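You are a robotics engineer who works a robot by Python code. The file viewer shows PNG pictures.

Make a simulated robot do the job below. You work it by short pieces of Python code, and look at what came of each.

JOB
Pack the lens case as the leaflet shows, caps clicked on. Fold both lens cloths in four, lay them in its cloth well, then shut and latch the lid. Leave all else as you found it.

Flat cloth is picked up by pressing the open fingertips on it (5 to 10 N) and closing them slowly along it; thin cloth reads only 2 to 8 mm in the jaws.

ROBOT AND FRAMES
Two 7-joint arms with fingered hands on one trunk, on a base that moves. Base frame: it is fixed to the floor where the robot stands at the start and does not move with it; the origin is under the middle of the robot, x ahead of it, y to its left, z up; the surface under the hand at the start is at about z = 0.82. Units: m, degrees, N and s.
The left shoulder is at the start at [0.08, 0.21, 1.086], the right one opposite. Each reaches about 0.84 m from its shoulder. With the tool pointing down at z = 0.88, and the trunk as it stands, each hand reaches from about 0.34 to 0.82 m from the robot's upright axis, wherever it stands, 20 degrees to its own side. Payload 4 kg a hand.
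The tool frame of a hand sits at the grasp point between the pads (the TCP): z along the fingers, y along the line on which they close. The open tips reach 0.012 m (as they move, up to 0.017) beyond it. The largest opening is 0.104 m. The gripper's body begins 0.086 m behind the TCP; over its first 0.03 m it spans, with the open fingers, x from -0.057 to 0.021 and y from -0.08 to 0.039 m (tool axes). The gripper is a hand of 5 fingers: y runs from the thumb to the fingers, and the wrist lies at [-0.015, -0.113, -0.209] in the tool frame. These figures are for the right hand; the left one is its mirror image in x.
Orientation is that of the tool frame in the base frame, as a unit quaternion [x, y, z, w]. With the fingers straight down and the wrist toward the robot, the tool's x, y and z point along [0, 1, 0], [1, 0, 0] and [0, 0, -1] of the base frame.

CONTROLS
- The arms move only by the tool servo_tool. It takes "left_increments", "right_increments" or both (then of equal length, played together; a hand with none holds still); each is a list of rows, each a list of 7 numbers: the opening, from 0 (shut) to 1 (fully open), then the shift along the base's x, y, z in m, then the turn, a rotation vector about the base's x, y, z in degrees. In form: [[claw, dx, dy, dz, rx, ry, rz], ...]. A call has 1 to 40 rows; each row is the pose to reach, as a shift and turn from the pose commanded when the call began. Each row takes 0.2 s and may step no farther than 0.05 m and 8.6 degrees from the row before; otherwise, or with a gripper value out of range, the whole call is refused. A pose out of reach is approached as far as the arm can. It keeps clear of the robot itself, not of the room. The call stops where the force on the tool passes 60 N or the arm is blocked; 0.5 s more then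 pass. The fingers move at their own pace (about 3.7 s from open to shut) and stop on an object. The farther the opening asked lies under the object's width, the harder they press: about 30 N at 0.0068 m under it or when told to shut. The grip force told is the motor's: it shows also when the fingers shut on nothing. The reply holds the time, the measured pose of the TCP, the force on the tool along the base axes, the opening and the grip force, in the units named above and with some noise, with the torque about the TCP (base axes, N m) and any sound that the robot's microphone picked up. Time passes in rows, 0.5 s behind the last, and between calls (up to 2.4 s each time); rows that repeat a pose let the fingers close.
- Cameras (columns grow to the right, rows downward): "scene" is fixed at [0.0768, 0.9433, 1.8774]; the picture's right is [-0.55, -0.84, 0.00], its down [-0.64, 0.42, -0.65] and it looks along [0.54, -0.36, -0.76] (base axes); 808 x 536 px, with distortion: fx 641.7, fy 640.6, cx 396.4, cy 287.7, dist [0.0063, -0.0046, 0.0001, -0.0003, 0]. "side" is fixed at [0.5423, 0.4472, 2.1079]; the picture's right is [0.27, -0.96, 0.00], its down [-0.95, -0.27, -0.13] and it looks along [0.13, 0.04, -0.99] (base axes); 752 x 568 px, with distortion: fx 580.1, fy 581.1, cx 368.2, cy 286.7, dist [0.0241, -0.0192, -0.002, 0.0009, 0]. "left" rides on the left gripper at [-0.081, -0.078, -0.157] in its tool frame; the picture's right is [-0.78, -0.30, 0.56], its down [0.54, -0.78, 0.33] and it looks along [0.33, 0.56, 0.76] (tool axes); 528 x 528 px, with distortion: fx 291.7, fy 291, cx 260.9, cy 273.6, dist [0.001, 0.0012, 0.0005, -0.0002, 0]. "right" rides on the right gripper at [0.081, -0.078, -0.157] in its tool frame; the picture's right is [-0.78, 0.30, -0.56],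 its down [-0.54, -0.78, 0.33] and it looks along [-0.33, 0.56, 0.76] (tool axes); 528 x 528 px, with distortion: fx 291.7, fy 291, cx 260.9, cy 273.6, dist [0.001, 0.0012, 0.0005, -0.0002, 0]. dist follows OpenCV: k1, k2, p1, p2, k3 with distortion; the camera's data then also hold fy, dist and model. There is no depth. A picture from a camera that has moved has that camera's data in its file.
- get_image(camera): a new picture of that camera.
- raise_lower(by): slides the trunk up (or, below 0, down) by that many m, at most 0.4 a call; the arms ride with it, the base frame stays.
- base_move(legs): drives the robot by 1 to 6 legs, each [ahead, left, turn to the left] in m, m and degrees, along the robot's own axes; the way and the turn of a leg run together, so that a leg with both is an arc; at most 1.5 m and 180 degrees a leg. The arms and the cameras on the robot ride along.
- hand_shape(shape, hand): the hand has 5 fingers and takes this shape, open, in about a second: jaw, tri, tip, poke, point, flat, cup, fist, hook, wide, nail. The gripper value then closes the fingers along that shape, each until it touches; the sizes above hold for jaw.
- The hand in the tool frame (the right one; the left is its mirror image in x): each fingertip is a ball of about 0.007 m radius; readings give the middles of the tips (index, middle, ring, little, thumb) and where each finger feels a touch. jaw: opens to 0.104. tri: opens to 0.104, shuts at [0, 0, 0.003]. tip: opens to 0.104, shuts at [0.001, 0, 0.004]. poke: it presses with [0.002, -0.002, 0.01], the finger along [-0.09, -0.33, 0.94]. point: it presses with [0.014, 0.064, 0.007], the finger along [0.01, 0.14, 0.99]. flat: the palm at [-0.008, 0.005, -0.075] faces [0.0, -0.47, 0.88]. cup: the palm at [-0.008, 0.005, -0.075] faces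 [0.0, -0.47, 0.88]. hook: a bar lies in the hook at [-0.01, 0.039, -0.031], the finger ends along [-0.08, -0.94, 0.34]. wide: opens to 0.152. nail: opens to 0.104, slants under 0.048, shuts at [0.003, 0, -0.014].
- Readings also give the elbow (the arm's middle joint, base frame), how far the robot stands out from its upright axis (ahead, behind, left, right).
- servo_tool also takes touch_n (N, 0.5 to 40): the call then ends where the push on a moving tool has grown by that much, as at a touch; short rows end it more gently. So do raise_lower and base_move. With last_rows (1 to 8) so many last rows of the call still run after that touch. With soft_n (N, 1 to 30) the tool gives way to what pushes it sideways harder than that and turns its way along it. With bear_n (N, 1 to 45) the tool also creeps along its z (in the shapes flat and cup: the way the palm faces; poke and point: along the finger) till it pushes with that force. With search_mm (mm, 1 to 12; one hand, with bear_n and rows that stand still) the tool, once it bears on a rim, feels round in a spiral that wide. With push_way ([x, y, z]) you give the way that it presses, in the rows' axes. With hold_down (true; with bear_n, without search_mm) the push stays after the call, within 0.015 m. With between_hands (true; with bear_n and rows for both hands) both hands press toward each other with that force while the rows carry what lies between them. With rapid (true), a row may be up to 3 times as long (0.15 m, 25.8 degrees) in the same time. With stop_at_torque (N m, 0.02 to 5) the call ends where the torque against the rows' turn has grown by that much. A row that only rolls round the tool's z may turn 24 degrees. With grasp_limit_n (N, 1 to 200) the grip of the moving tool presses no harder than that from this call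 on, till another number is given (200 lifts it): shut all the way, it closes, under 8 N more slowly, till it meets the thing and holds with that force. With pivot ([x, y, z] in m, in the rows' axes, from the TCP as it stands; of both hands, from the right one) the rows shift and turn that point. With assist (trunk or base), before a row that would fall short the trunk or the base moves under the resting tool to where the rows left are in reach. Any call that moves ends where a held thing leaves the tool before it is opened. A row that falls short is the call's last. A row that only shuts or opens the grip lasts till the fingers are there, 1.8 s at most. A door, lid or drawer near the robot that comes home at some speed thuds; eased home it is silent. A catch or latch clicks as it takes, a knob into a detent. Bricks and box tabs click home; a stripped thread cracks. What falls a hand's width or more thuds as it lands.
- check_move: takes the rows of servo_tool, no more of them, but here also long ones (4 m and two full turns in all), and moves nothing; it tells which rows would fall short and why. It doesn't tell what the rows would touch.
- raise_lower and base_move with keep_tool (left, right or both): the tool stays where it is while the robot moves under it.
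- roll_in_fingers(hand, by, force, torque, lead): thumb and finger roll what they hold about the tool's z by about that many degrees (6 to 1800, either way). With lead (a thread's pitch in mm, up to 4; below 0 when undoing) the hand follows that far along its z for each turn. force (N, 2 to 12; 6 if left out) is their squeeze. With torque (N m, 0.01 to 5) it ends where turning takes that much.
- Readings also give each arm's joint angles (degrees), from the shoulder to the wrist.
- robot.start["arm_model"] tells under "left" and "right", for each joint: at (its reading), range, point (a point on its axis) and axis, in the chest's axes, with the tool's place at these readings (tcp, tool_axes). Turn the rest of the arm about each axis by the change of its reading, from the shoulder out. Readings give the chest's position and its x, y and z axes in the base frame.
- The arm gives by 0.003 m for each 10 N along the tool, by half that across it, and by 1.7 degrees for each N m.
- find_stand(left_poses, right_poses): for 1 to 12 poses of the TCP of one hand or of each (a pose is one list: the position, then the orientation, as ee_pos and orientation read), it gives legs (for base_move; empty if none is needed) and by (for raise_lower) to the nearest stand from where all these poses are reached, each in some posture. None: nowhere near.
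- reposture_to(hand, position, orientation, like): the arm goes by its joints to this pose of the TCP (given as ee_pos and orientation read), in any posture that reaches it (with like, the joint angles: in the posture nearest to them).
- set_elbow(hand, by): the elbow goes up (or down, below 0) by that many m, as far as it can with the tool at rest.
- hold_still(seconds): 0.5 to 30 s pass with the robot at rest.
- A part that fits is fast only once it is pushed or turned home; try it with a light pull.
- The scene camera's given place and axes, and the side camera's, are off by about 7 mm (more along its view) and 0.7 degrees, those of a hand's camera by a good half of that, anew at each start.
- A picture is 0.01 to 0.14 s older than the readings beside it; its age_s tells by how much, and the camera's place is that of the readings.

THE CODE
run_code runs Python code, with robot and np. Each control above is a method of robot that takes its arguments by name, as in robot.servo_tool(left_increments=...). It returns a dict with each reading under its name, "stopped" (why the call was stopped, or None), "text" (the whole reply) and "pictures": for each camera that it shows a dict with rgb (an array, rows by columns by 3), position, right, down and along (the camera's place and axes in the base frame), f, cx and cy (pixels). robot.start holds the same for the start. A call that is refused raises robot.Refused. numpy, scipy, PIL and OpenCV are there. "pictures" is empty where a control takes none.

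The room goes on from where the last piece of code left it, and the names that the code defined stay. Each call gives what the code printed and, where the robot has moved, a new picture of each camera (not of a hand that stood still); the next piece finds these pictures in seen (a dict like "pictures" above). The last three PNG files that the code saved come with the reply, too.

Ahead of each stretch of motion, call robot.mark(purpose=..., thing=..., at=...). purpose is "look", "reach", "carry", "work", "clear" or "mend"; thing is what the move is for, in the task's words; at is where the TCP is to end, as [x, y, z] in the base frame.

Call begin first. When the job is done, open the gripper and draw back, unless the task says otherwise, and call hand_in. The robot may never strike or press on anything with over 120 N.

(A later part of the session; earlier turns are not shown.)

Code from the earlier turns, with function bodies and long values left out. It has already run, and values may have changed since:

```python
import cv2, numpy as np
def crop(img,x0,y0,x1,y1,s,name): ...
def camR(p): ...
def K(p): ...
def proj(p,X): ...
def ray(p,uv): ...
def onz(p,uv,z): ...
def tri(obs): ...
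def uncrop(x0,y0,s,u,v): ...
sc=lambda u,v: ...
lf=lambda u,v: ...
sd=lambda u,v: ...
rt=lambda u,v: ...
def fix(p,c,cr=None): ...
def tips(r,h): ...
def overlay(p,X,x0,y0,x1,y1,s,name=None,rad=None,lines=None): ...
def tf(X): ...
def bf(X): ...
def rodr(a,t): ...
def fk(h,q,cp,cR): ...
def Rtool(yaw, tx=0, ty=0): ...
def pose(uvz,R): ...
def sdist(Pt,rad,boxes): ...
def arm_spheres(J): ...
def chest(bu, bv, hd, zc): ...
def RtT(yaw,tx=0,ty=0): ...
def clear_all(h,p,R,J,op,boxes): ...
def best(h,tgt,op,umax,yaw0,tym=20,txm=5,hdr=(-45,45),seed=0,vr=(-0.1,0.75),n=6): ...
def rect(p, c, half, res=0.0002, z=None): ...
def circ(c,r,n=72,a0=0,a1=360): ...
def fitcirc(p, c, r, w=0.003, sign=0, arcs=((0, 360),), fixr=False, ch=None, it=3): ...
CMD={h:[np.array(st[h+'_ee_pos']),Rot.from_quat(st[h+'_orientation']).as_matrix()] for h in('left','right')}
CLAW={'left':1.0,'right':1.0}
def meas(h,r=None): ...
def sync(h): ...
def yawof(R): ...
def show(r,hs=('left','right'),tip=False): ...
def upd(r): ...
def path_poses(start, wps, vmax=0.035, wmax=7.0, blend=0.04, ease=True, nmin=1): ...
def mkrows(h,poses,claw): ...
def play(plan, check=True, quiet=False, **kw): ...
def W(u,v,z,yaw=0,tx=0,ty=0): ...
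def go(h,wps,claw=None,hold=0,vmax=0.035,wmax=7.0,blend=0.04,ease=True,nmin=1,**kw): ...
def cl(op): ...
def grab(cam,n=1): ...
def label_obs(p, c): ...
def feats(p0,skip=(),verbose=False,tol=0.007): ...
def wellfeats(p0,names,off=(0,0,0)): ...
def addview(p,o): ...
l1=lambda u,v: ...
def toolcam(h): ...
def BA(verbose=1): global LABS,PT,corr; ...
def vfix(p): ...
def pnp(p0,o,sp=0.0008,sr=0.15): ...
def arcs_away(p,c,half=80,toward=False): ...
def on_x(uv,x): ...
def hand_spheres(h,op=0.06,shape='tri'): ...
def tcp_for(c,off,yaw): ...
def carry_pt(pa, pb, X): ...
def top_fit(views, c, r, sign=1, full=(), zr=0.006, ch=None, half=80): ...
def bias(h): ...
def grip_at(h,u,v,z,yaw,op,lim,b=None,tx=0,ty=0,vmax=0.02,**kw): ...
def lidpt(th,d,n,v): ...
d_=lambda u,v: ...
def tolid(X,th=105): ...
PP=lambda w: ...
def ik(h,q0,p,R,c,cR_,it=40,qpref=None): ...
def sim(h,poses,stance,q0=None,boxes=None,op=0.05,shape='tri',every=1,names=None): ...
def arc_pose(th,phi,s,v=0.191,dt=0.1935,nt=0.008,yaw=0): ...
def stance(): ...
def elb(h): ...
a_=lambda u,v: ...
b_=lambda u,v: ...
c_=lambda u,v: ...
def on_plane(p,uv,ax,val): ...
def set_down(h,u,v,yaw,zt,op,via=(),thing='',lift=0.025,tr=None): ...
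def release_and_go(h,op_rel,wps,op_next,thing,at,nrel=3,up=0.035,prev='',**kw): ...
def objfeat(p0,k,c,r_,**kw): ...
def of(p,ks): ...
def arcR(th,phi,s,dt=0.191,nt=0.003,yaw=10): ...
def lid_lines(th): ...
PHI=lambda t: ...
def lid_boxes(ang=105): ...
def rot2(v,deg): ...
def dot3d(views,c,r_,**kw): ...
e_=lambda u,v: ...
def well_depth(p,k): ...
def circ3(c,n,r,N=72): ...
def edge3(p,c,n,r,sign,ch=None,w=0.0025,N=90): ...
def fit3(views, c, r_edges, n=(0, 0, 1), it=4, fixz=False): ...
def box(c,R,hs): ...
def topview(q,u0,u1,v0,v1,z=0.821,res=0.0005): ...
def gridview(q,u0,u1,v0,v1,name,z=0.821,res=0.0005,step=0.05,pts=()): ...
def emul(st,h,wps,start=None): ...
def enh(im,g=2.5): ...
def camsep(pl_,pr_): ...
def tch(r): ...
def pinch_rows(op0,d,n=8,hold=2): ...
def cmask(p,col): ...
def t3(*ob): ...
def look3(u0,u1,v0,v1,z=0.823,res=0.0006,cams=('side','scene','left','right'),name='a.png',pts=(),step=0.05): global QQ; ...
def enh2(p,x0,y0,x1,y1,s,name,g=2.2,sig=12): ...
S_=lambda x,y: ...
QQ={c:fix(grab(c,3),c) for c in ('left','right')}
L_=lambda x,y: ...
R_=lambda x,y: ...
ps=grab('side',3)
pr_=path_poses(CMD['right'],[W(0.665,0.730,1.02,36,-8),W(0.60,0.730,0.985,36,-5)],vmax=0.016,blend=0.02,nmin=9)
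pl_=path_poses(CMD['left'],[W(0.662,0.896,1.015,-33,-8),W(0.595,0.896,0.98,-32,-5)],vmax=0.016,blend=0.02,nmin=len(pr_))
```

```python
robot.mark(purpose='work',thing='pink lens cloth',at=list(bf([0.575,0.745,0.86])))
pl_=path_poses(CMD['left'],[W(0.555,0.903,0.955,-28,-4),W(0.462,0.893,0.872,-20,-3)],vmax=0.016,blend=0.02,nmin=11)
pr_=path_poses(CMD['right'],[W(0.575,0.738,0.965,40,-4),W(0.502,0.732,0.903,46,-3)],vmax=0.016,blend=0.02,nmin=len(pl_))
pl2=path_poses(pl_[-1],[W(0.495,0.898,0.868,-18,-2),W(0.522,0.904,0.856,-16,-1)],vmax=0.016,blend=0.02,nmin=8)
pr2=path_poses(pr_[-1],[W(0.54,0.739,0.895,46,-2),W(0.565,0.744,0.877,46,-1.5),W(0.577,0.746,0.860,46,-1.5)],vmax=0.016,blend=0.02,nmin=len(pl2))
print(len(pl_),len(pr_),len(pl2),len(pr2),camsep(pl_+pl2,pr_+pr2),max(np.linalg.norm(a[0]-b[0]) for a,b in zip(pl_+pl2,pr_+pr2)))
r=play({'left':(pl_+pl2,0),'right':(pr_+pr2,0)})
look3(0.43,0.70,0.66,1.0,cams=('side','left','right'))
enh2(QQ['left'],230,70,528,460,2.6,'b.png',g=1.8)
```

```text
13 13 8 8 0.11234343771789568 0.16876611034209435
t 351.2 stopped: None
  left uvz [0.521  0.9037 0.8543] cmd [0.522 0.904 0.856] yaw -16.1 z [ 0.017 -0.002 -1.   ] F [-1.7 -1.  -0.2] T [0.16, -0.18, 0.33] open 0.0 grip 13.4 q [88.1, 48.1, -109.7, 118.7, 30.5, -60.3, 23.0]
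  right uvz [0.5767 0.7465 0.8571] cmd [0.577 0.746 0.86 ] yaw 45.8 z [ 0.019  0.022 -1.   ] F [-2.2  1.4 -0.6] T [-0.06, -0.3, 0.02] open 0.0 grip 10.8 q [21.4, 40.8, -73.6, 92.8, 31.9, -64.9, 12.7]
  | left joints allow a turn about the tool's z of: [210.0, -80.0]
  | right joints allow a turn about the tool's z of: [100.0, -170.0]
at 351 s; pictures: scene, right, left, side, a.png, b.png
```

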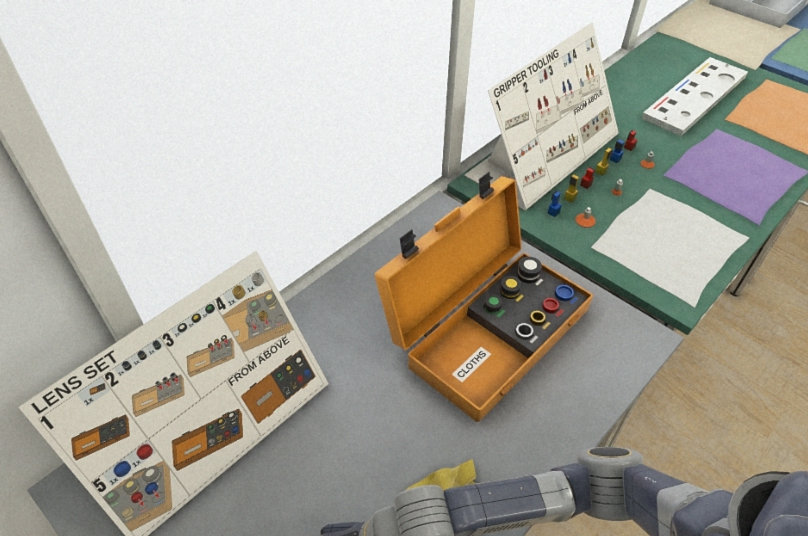

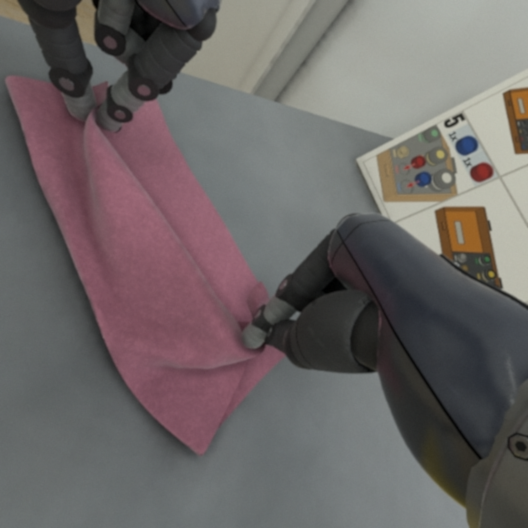

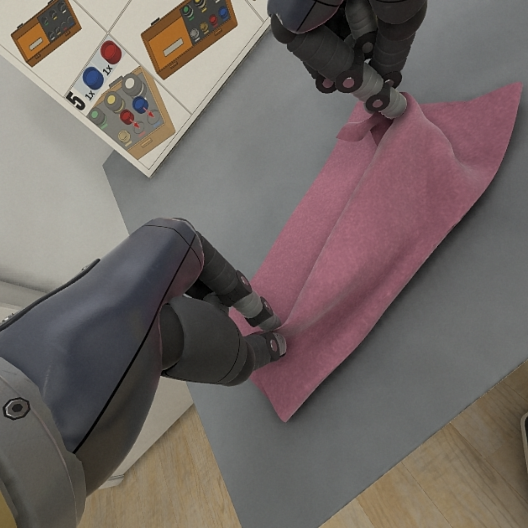

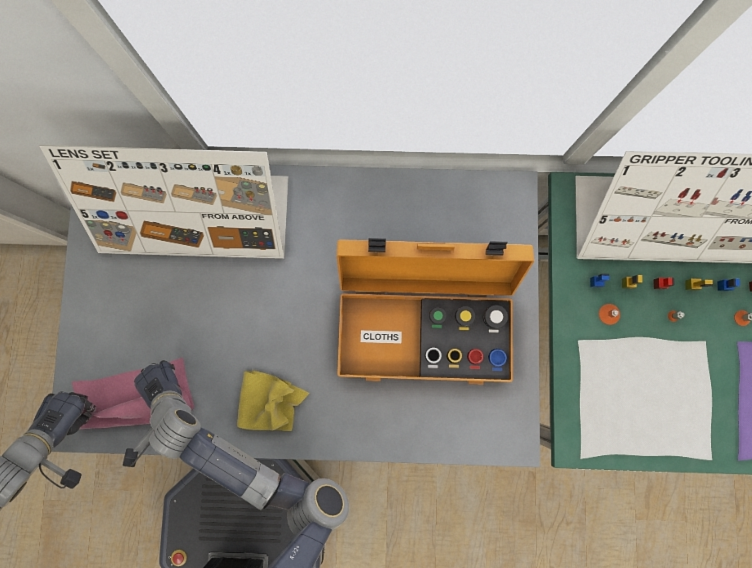

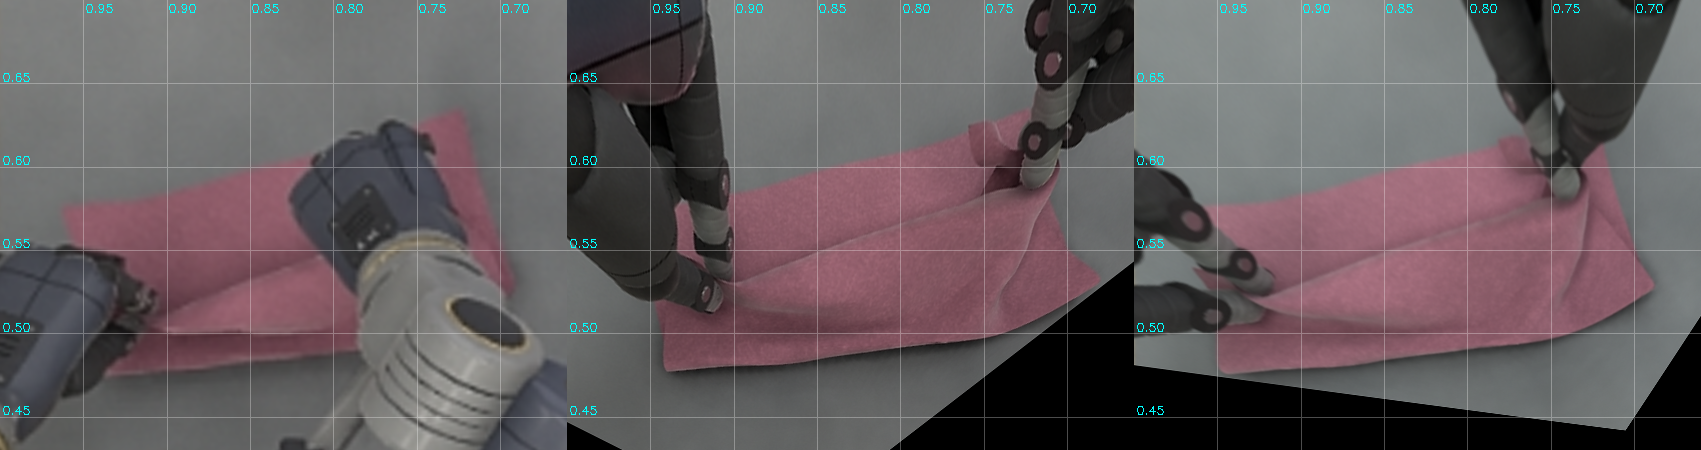

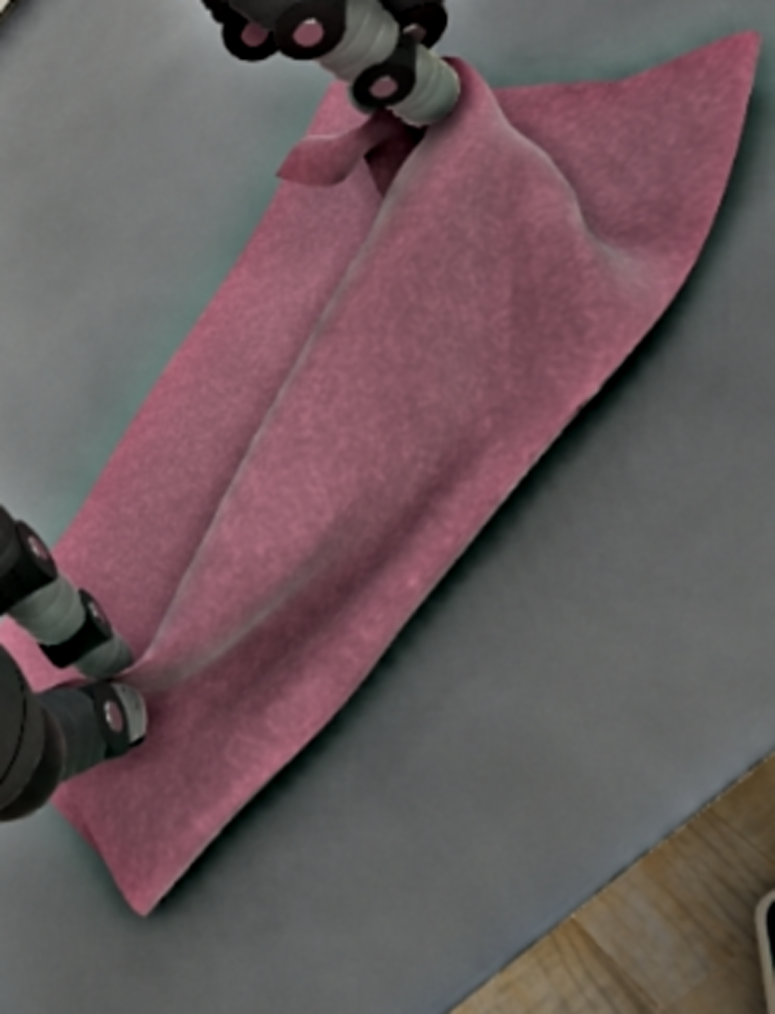

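```python
robot.mark(purpose='work',thing='pink lens cloth',at=list(bf([0.566,0.742,0.842])))
pl_=path_poses(CMD['left'],[W(0.503,0.903,0.851,-16,-1),W(0.500,0.903,0.843,-16,-1)],vmax=0.006,blend=0.005,nmin=7)
pr_=path_poses(CMD['right'],[W(0.565,0.741,0.843,46,-1.5)],vmax=0.006,nmin=len(pl_))
r=play({'left':(pl_,0),'right':(pr_,0)})
look3(0.43,0.70,0.66,1.0,cams=('side','left','right'))
enh2(QQ['left'],230,70,528,460,2.6,'b.png',g=1.8)
```

```text
t 353.0 stopped: None
  left uvz [0.4991 0.9023 0.8422] cmd [0.5   0.903 0.843] yaw -15.9 z [ 0.018 -0.003 -1.   ] F [-0.2 -2.  -0.2] T [0.01, -0.04, -0.05] open 0.0 grip 12.7 q [94.5, 47.8, -117.2, 120.9, 26.8, -57.6, 23.7]
  right uvz [0.5646 0.7421 0.8399] cmd [0.565 0.741 0.843] yaw 45.7 z [ 0.019  0.022 -1.   ] F [-2.   4.  -1.2] T [0.14, -0.13, -0.01] open 0.0 grip 11.1 q [24.3, 37.1, -76.1, 93.9, 29.2, -63.5, 11.9]
  | left joints allow a turn about the tool's z of: [220.0, -120.0]
  | right joints allow a turn about the tool's z of: [100.0, -170.0]
at 354 s; pictures: scene, right, left, side, a.png, b.png
```

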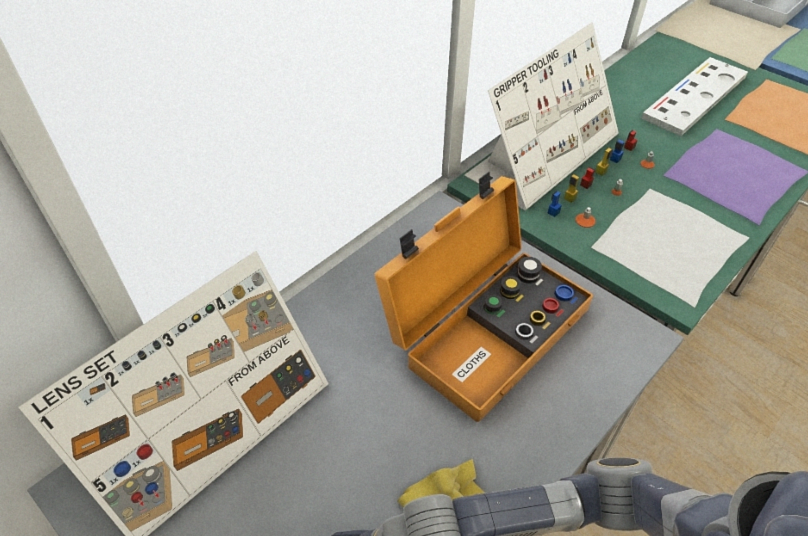

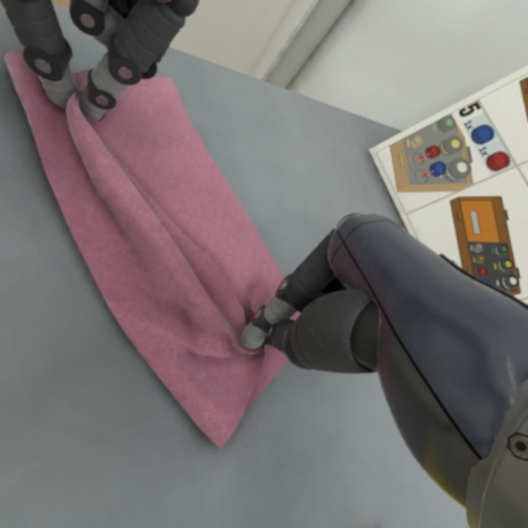

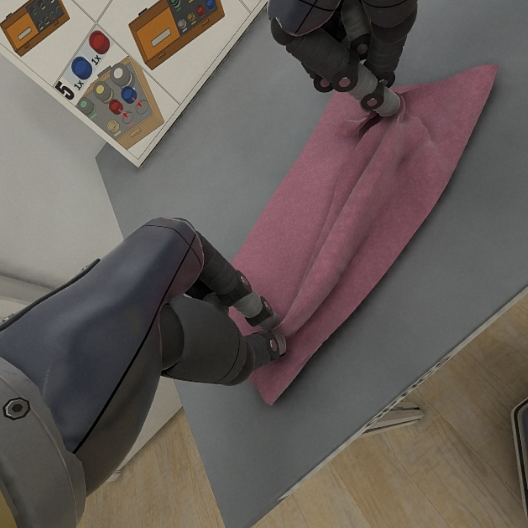

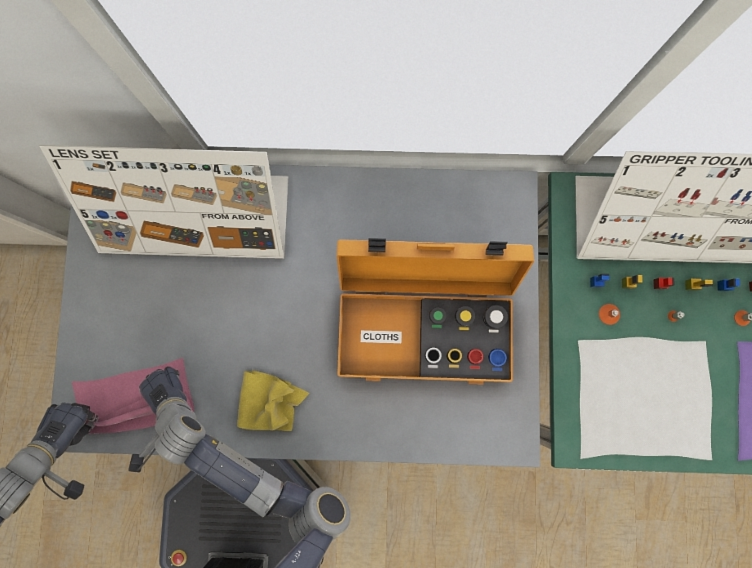

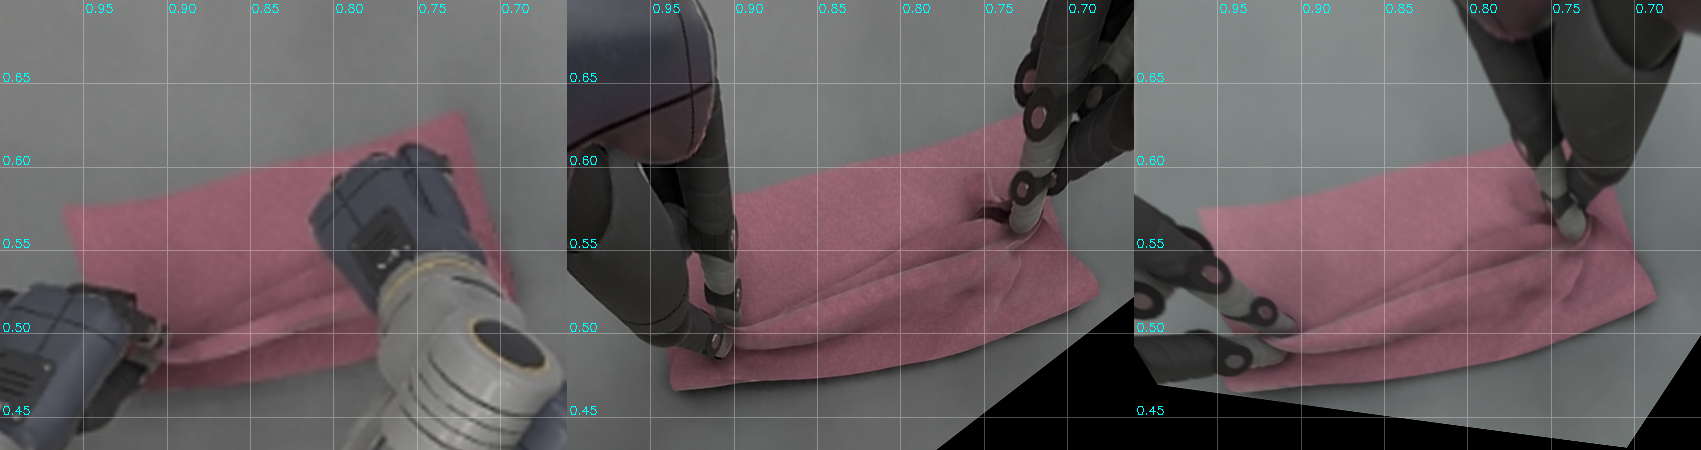

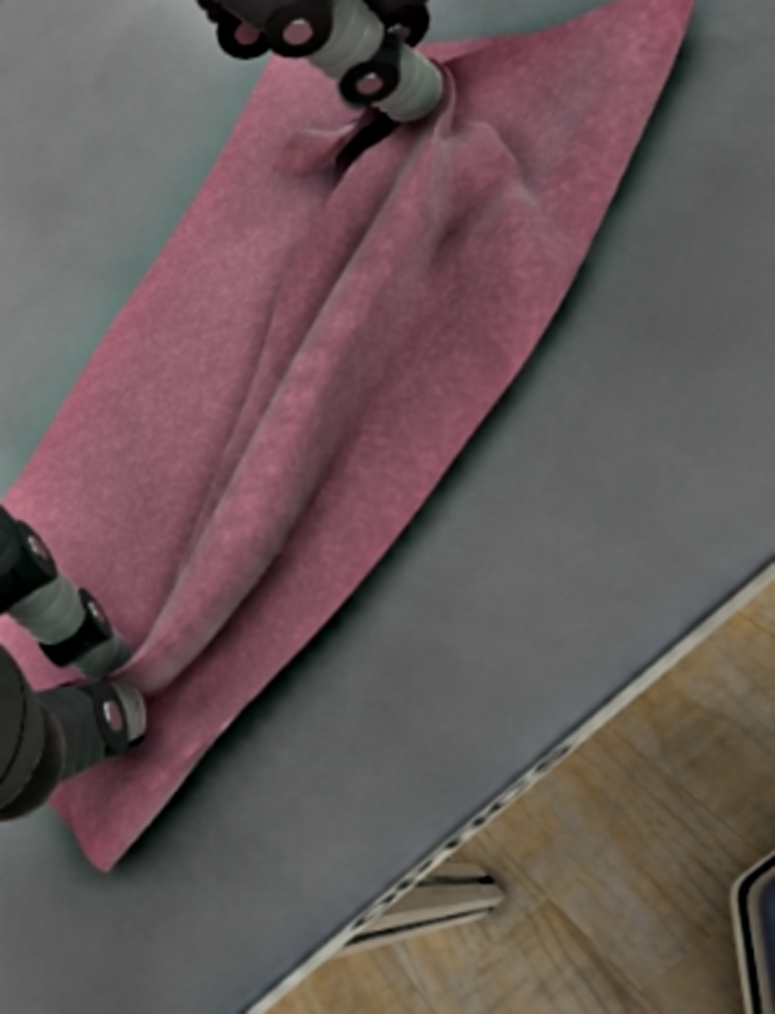

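```python
robot.mark(purpose='clear',thing='pink lens cloth',at=list(bf([0.58,0.75,0.843])))
n=9
fL=[W(0.500+0.024*i/n,0.903-0.002*i/n,0.843,-16,-1) for i in range(1,n+1)]
fR=[W(0.565+0.014*i/n,0.741+0.008*i/n,0.843+0.002*i/n,46,-1.5) for i in range(1,n+1)]
r=play({'left':(fL,cl(0.05)),'right':(fR,cl(0.045))})
for h in('left','right'): print(h,np.round(tf(tips(r,h))[[0,4]],4).tolist())
look3(0.43,0.70,0.66,1.0,cams=('side','left','right'))
enh2(QQ['left'],230,40,528,460,2.4,'b.png',g=1.8);enh2(QQ['right'],0,20,330,480,2.2,'c.png',g=1.8)
```

```text
t 356.3 stopped: None
  left uvz [0.5234 0.901  0.8414] cmd [0.524 0.901 0.843] yaw -16.1 z [ 0.017 -0.002 -1.   ] F [ 0.  -1.5 -0.3] T [0.33, -0.04, 0.12] open 0.0502 grip 0.0 q [88.2, 46.7, -111.3, 116.8, 28.7, -58.7, 22.9]
  right uvz [0.5792 0.7495 0.8419] cmd [0.579 0.749 0.845] yaw 45.8 z [ 0.021  0.021 -1.   ] F [-3.   0.7 -2.5] T [0.17, -0.59, -0.21] open 0.0464 grip 0.0 q [20.9, 39.5, -73.9, 90.4, 30.8, -62.5, 12.0]
  | left joints allow a turn about the tool's z of: [210.0, -80.0]
  | right joints allow a turn about the tool's z of: [110.0, -160.0]
left [[0.5539, 0.8921, 0.8372], [0.491, 0.9107, 0.8375]]
right [[0.6, 0.7715, 0.8388], [0.558, 0.7285, 0.8375]]
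at 356 s; pictures: scene, right, left, side, a.png, b.png, c.png
```

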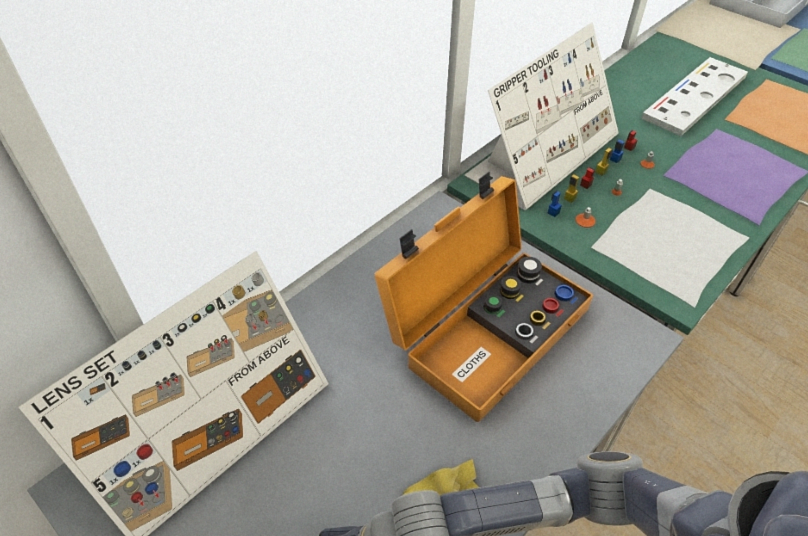

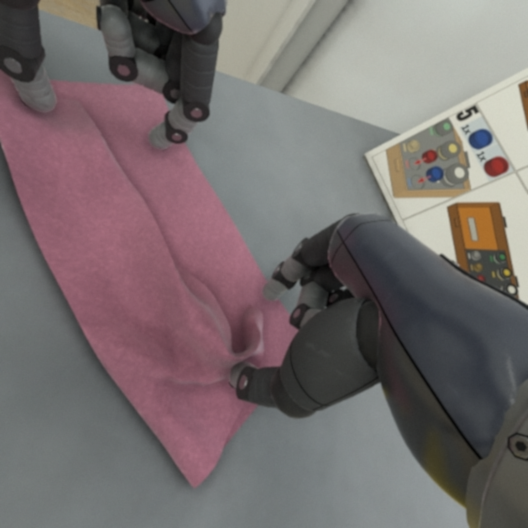

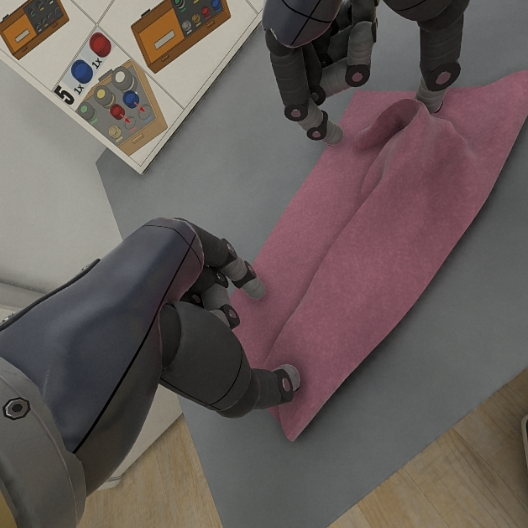

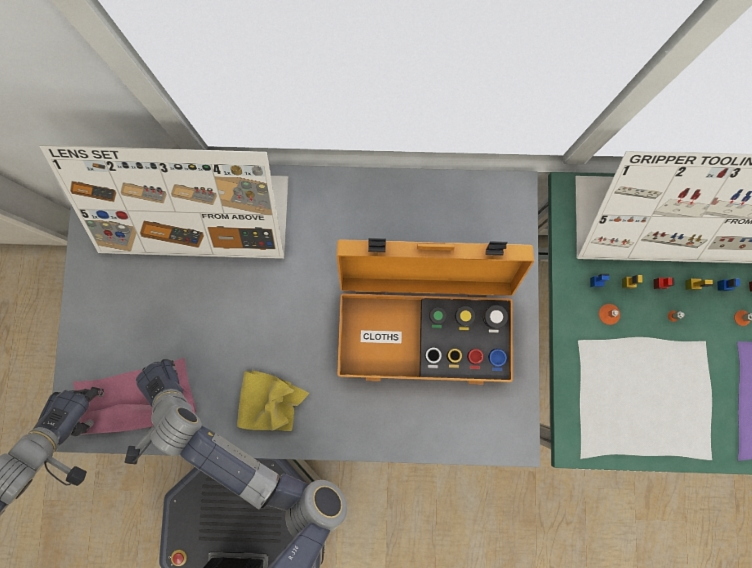

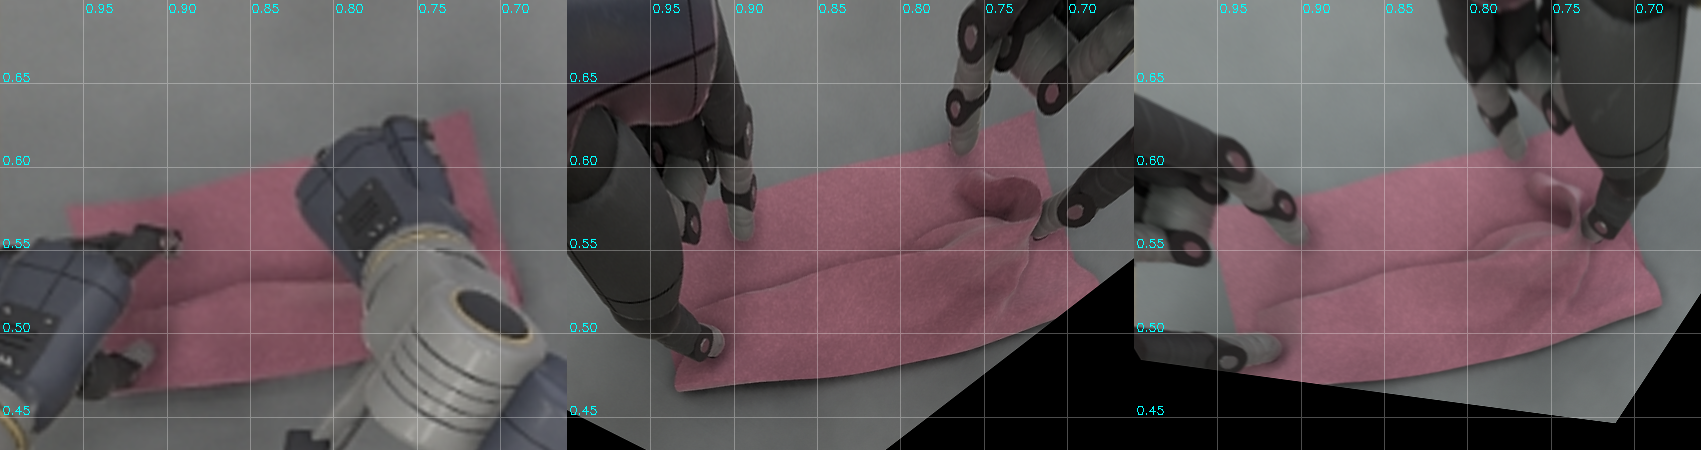

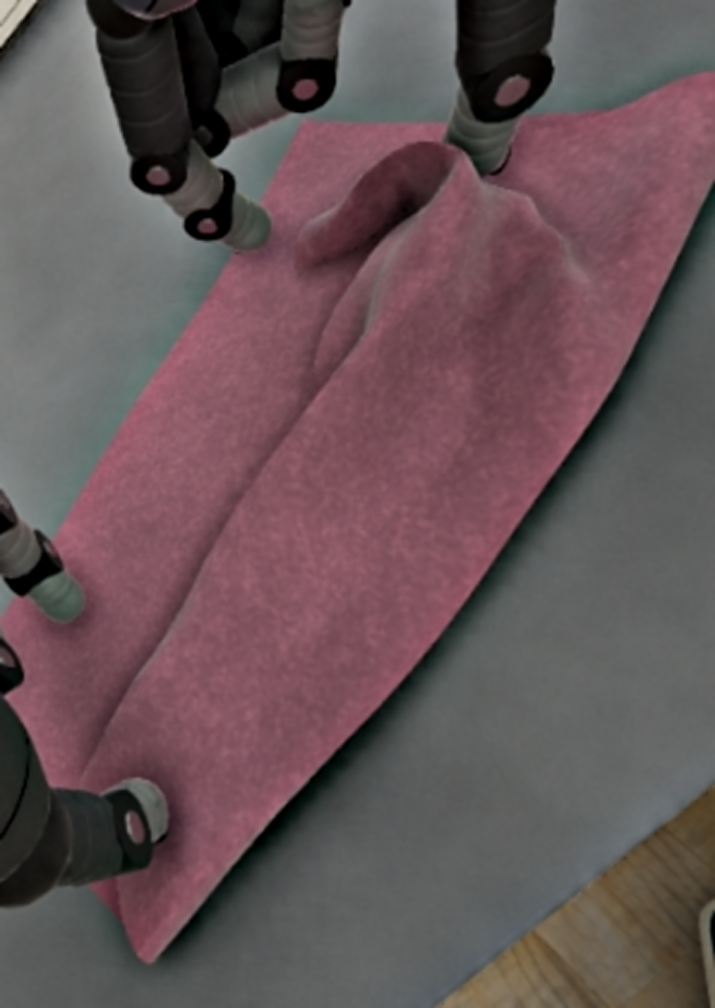

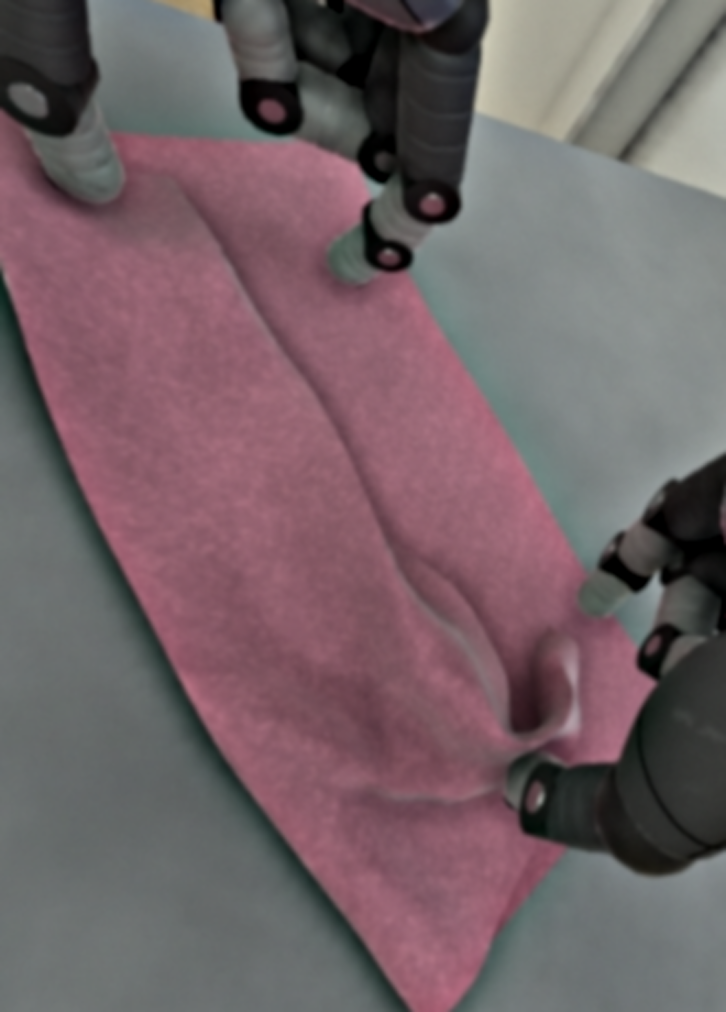

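```python
op1=0.048
robot.mark(purpose='mend',thing='pink lens cloth',at=list(bf([0.605,0.757,0.842])))
pL=tf(CMD['left'][0]);pR=tf(CMD['right'][0])
pl_=path_poses(CMD['left'],[W(pL[0],pL[1],0.862,-20),W(0.557,0.925,0.865,-50,-0.6),W(0.559,0.922,0.85,-53,-0.6)],vmax=0.02,blend=0.01)
pr_=path_poses(CMD['right'],[W(pR[0],pR[1]-0.002,0.875,50),W(0.607,0.757,0.872,85,-0.5),W(0.606,0.758,0.843,88,-0.5)],vmax=0.02,blend=0.01)
def handsep(pl_,pr_,opl=0.05,opr=0.05):
    SL=hand_spheres('left',opl,'tip');SR=hand_spheres('right',opr,'tip');m=9
    for i in range(max(len(pl_),len(pr_))):
        a=pl_[min(i,len(pl_)-1)];b=pr_[min(i,len(pr_)-1)]
        A=a[0]+SL[:,:3]@a[1].T;B=b[0]+SR[:,:3]@b[1].T
        m=min(m,(np.linalg.norm(A[:,None]-B[None],axis=2)-SL[:,3][:,None]-SR[:,3][None]).min())
    return m
print(len(pl_),len(pr_),handsep(pl_,pr_))
r=play({'left':(pl_,cl(op1)),'right':(pr_,cl(op1))})
TP=np.r_[tf(tips(r,'left'))[[0,4]],tf(tips(r,'right'))[[0,4]]];print(np.round(TP,4).tolist())
look3(0.43,0.70,0.66,1.0,cams=('side','left','right'),pts=TP)
enh2(QQ['left'],200,40,528,460,2.4,'b.png',g=1.8);enh2(QQ['right'],0,20,330,480,2.2,'c.png',g=1.8)
```

```text
8 10 0.0574934877564527
t 358.8 stopped: None
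  left uvz [0.5579 0.9219 0.8486] cmd [0.559 0.922 0.85 ] yaw -53.1 z [ 0.006 -0.007 -1.   ] F [-0.8 -0.8  1.2] T [0.29, -0.05, 0.19] open 0.0475 grip 0.1 q [75.5, 62.9, -100.8, 97.9, 81.7, -51.3, -34.5]
  right uvz [0.6058 0.7584 0.8402] cmd [0.606 0.758 0.843] yaw 87.7 z [-0.003  0.01  -1.   ] F [ 0.1  0.8 -1.4] T [0.09, 0.06, 0.11] open 0.0479 grip 0.1 q [12.1, 53.1, -67.5, 65.6, 75.0, -64.9, -48.4]
  | left joints allow a turn about the tool's z of: [160.0, -120.0]
  | right joints allow a turn about the tool's z of: [190.0, -60.0]
[[0.5763, 0.8979, 0.8449], [0.5391, 0.9475, 0.8459], [0.6068, 0.7893, 0.8361], [0.6046, 0.7267, 0.8371]]
at 359 s; pictures: scene, right, left, side, a.png, b.png, c.png
```

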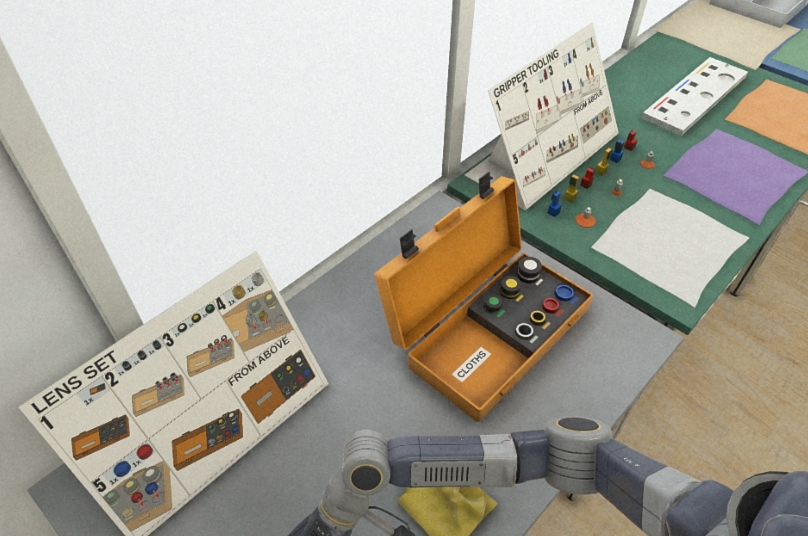

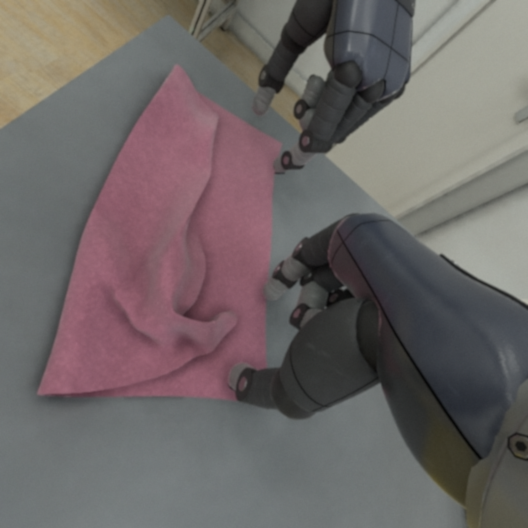

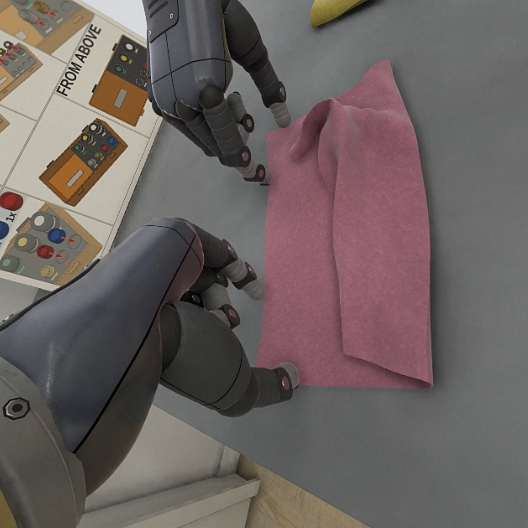

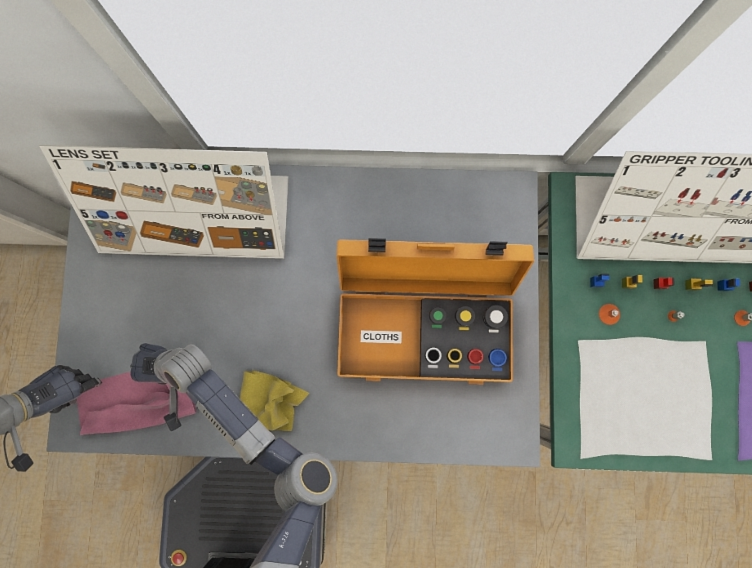

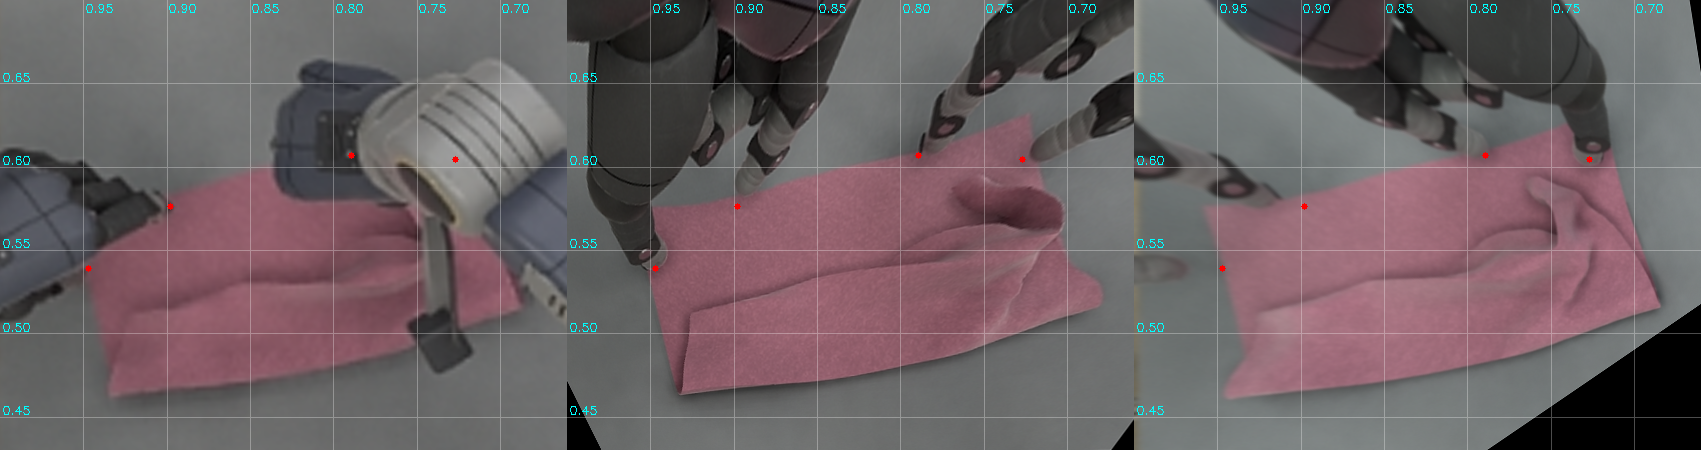

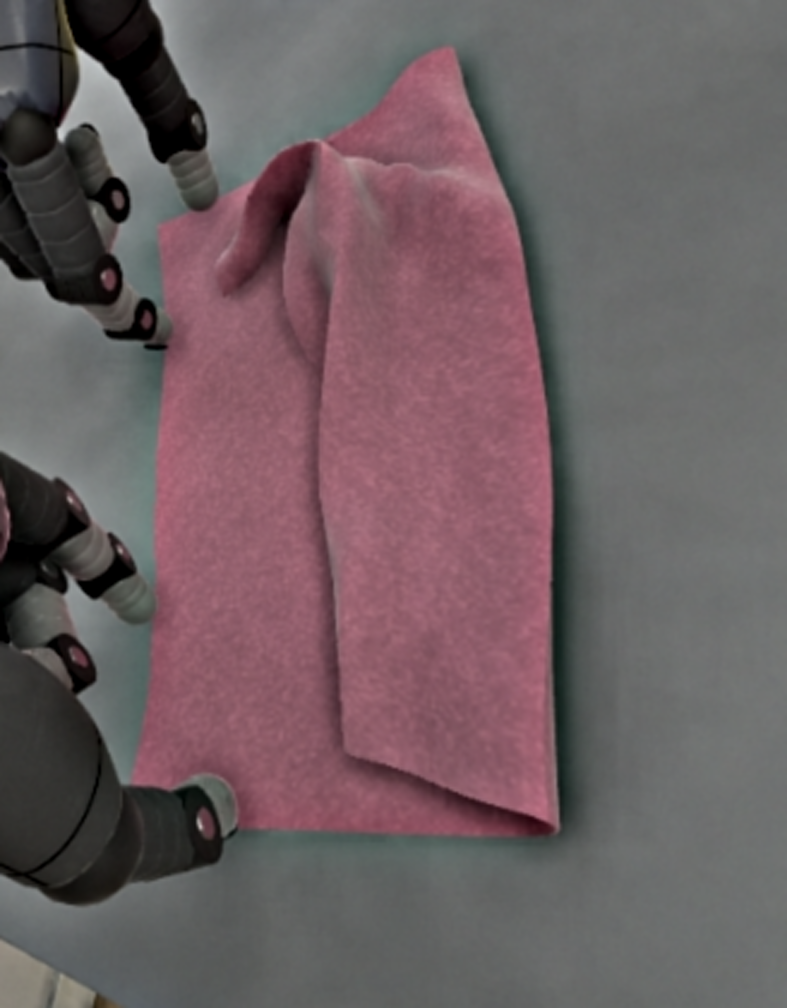

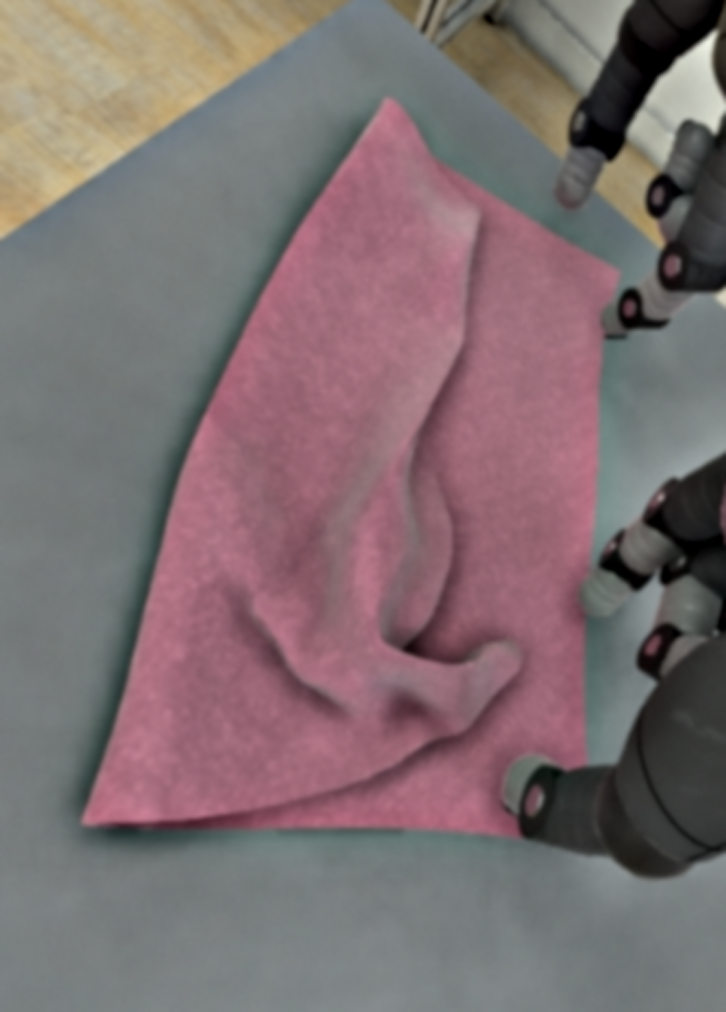

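```python
print(CMD, CLAW)
look3(0.42,0.70,0.42,1.0,z=0.822,res=0.0006,cams=('side','scene'),name='a.png')
```

```text
{'left': [array([0.3193, 1.0298, 0.85  ]), array([[ 0.6293,  0.7771,  0.0081],
       [ 0.7771, -0.6293, -0.0066],
       [-0.    ,  0.0105, -0.9999]])], 'right': [array([0.4046, 0.8821, 0.843 ]), array([[-0.9781, -0.2079, -0.0018],
       [-0.2079,  0.9781,  0.0085],
       [ 0.    ,  0.0087, -1.    ]])]} {'left': 0.46153846153846156, 'right': 0.46153846153846156}
at 359 s; pictures: a.png
```

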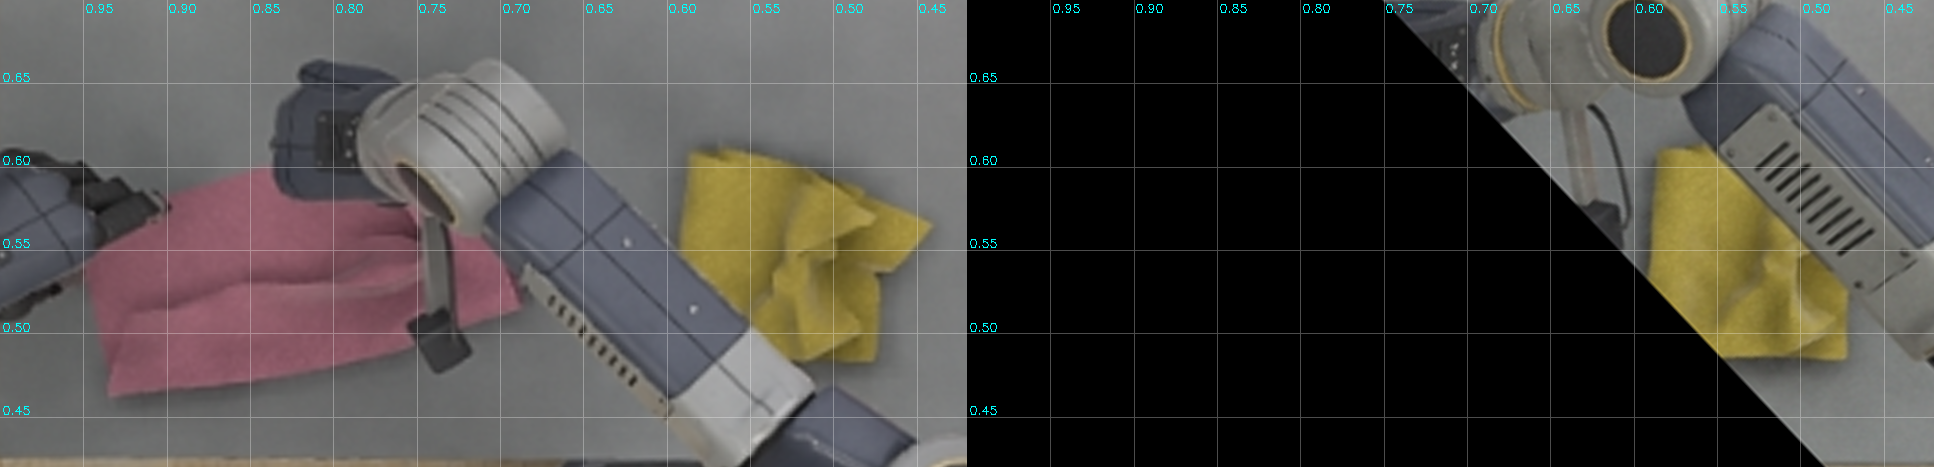

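```python
from PIL import Image
L=robot.get_image(camera='left')['pictures']['left']['rgb']; R=robot.get_image(camera='right')['pictures']['right']['rgb']
Image.fromarray(np.hstack([L,R])).resize((1900,950),Image.LANCZOS).save('b.png')
```

```text
at 359 s; pictures: b.png
```

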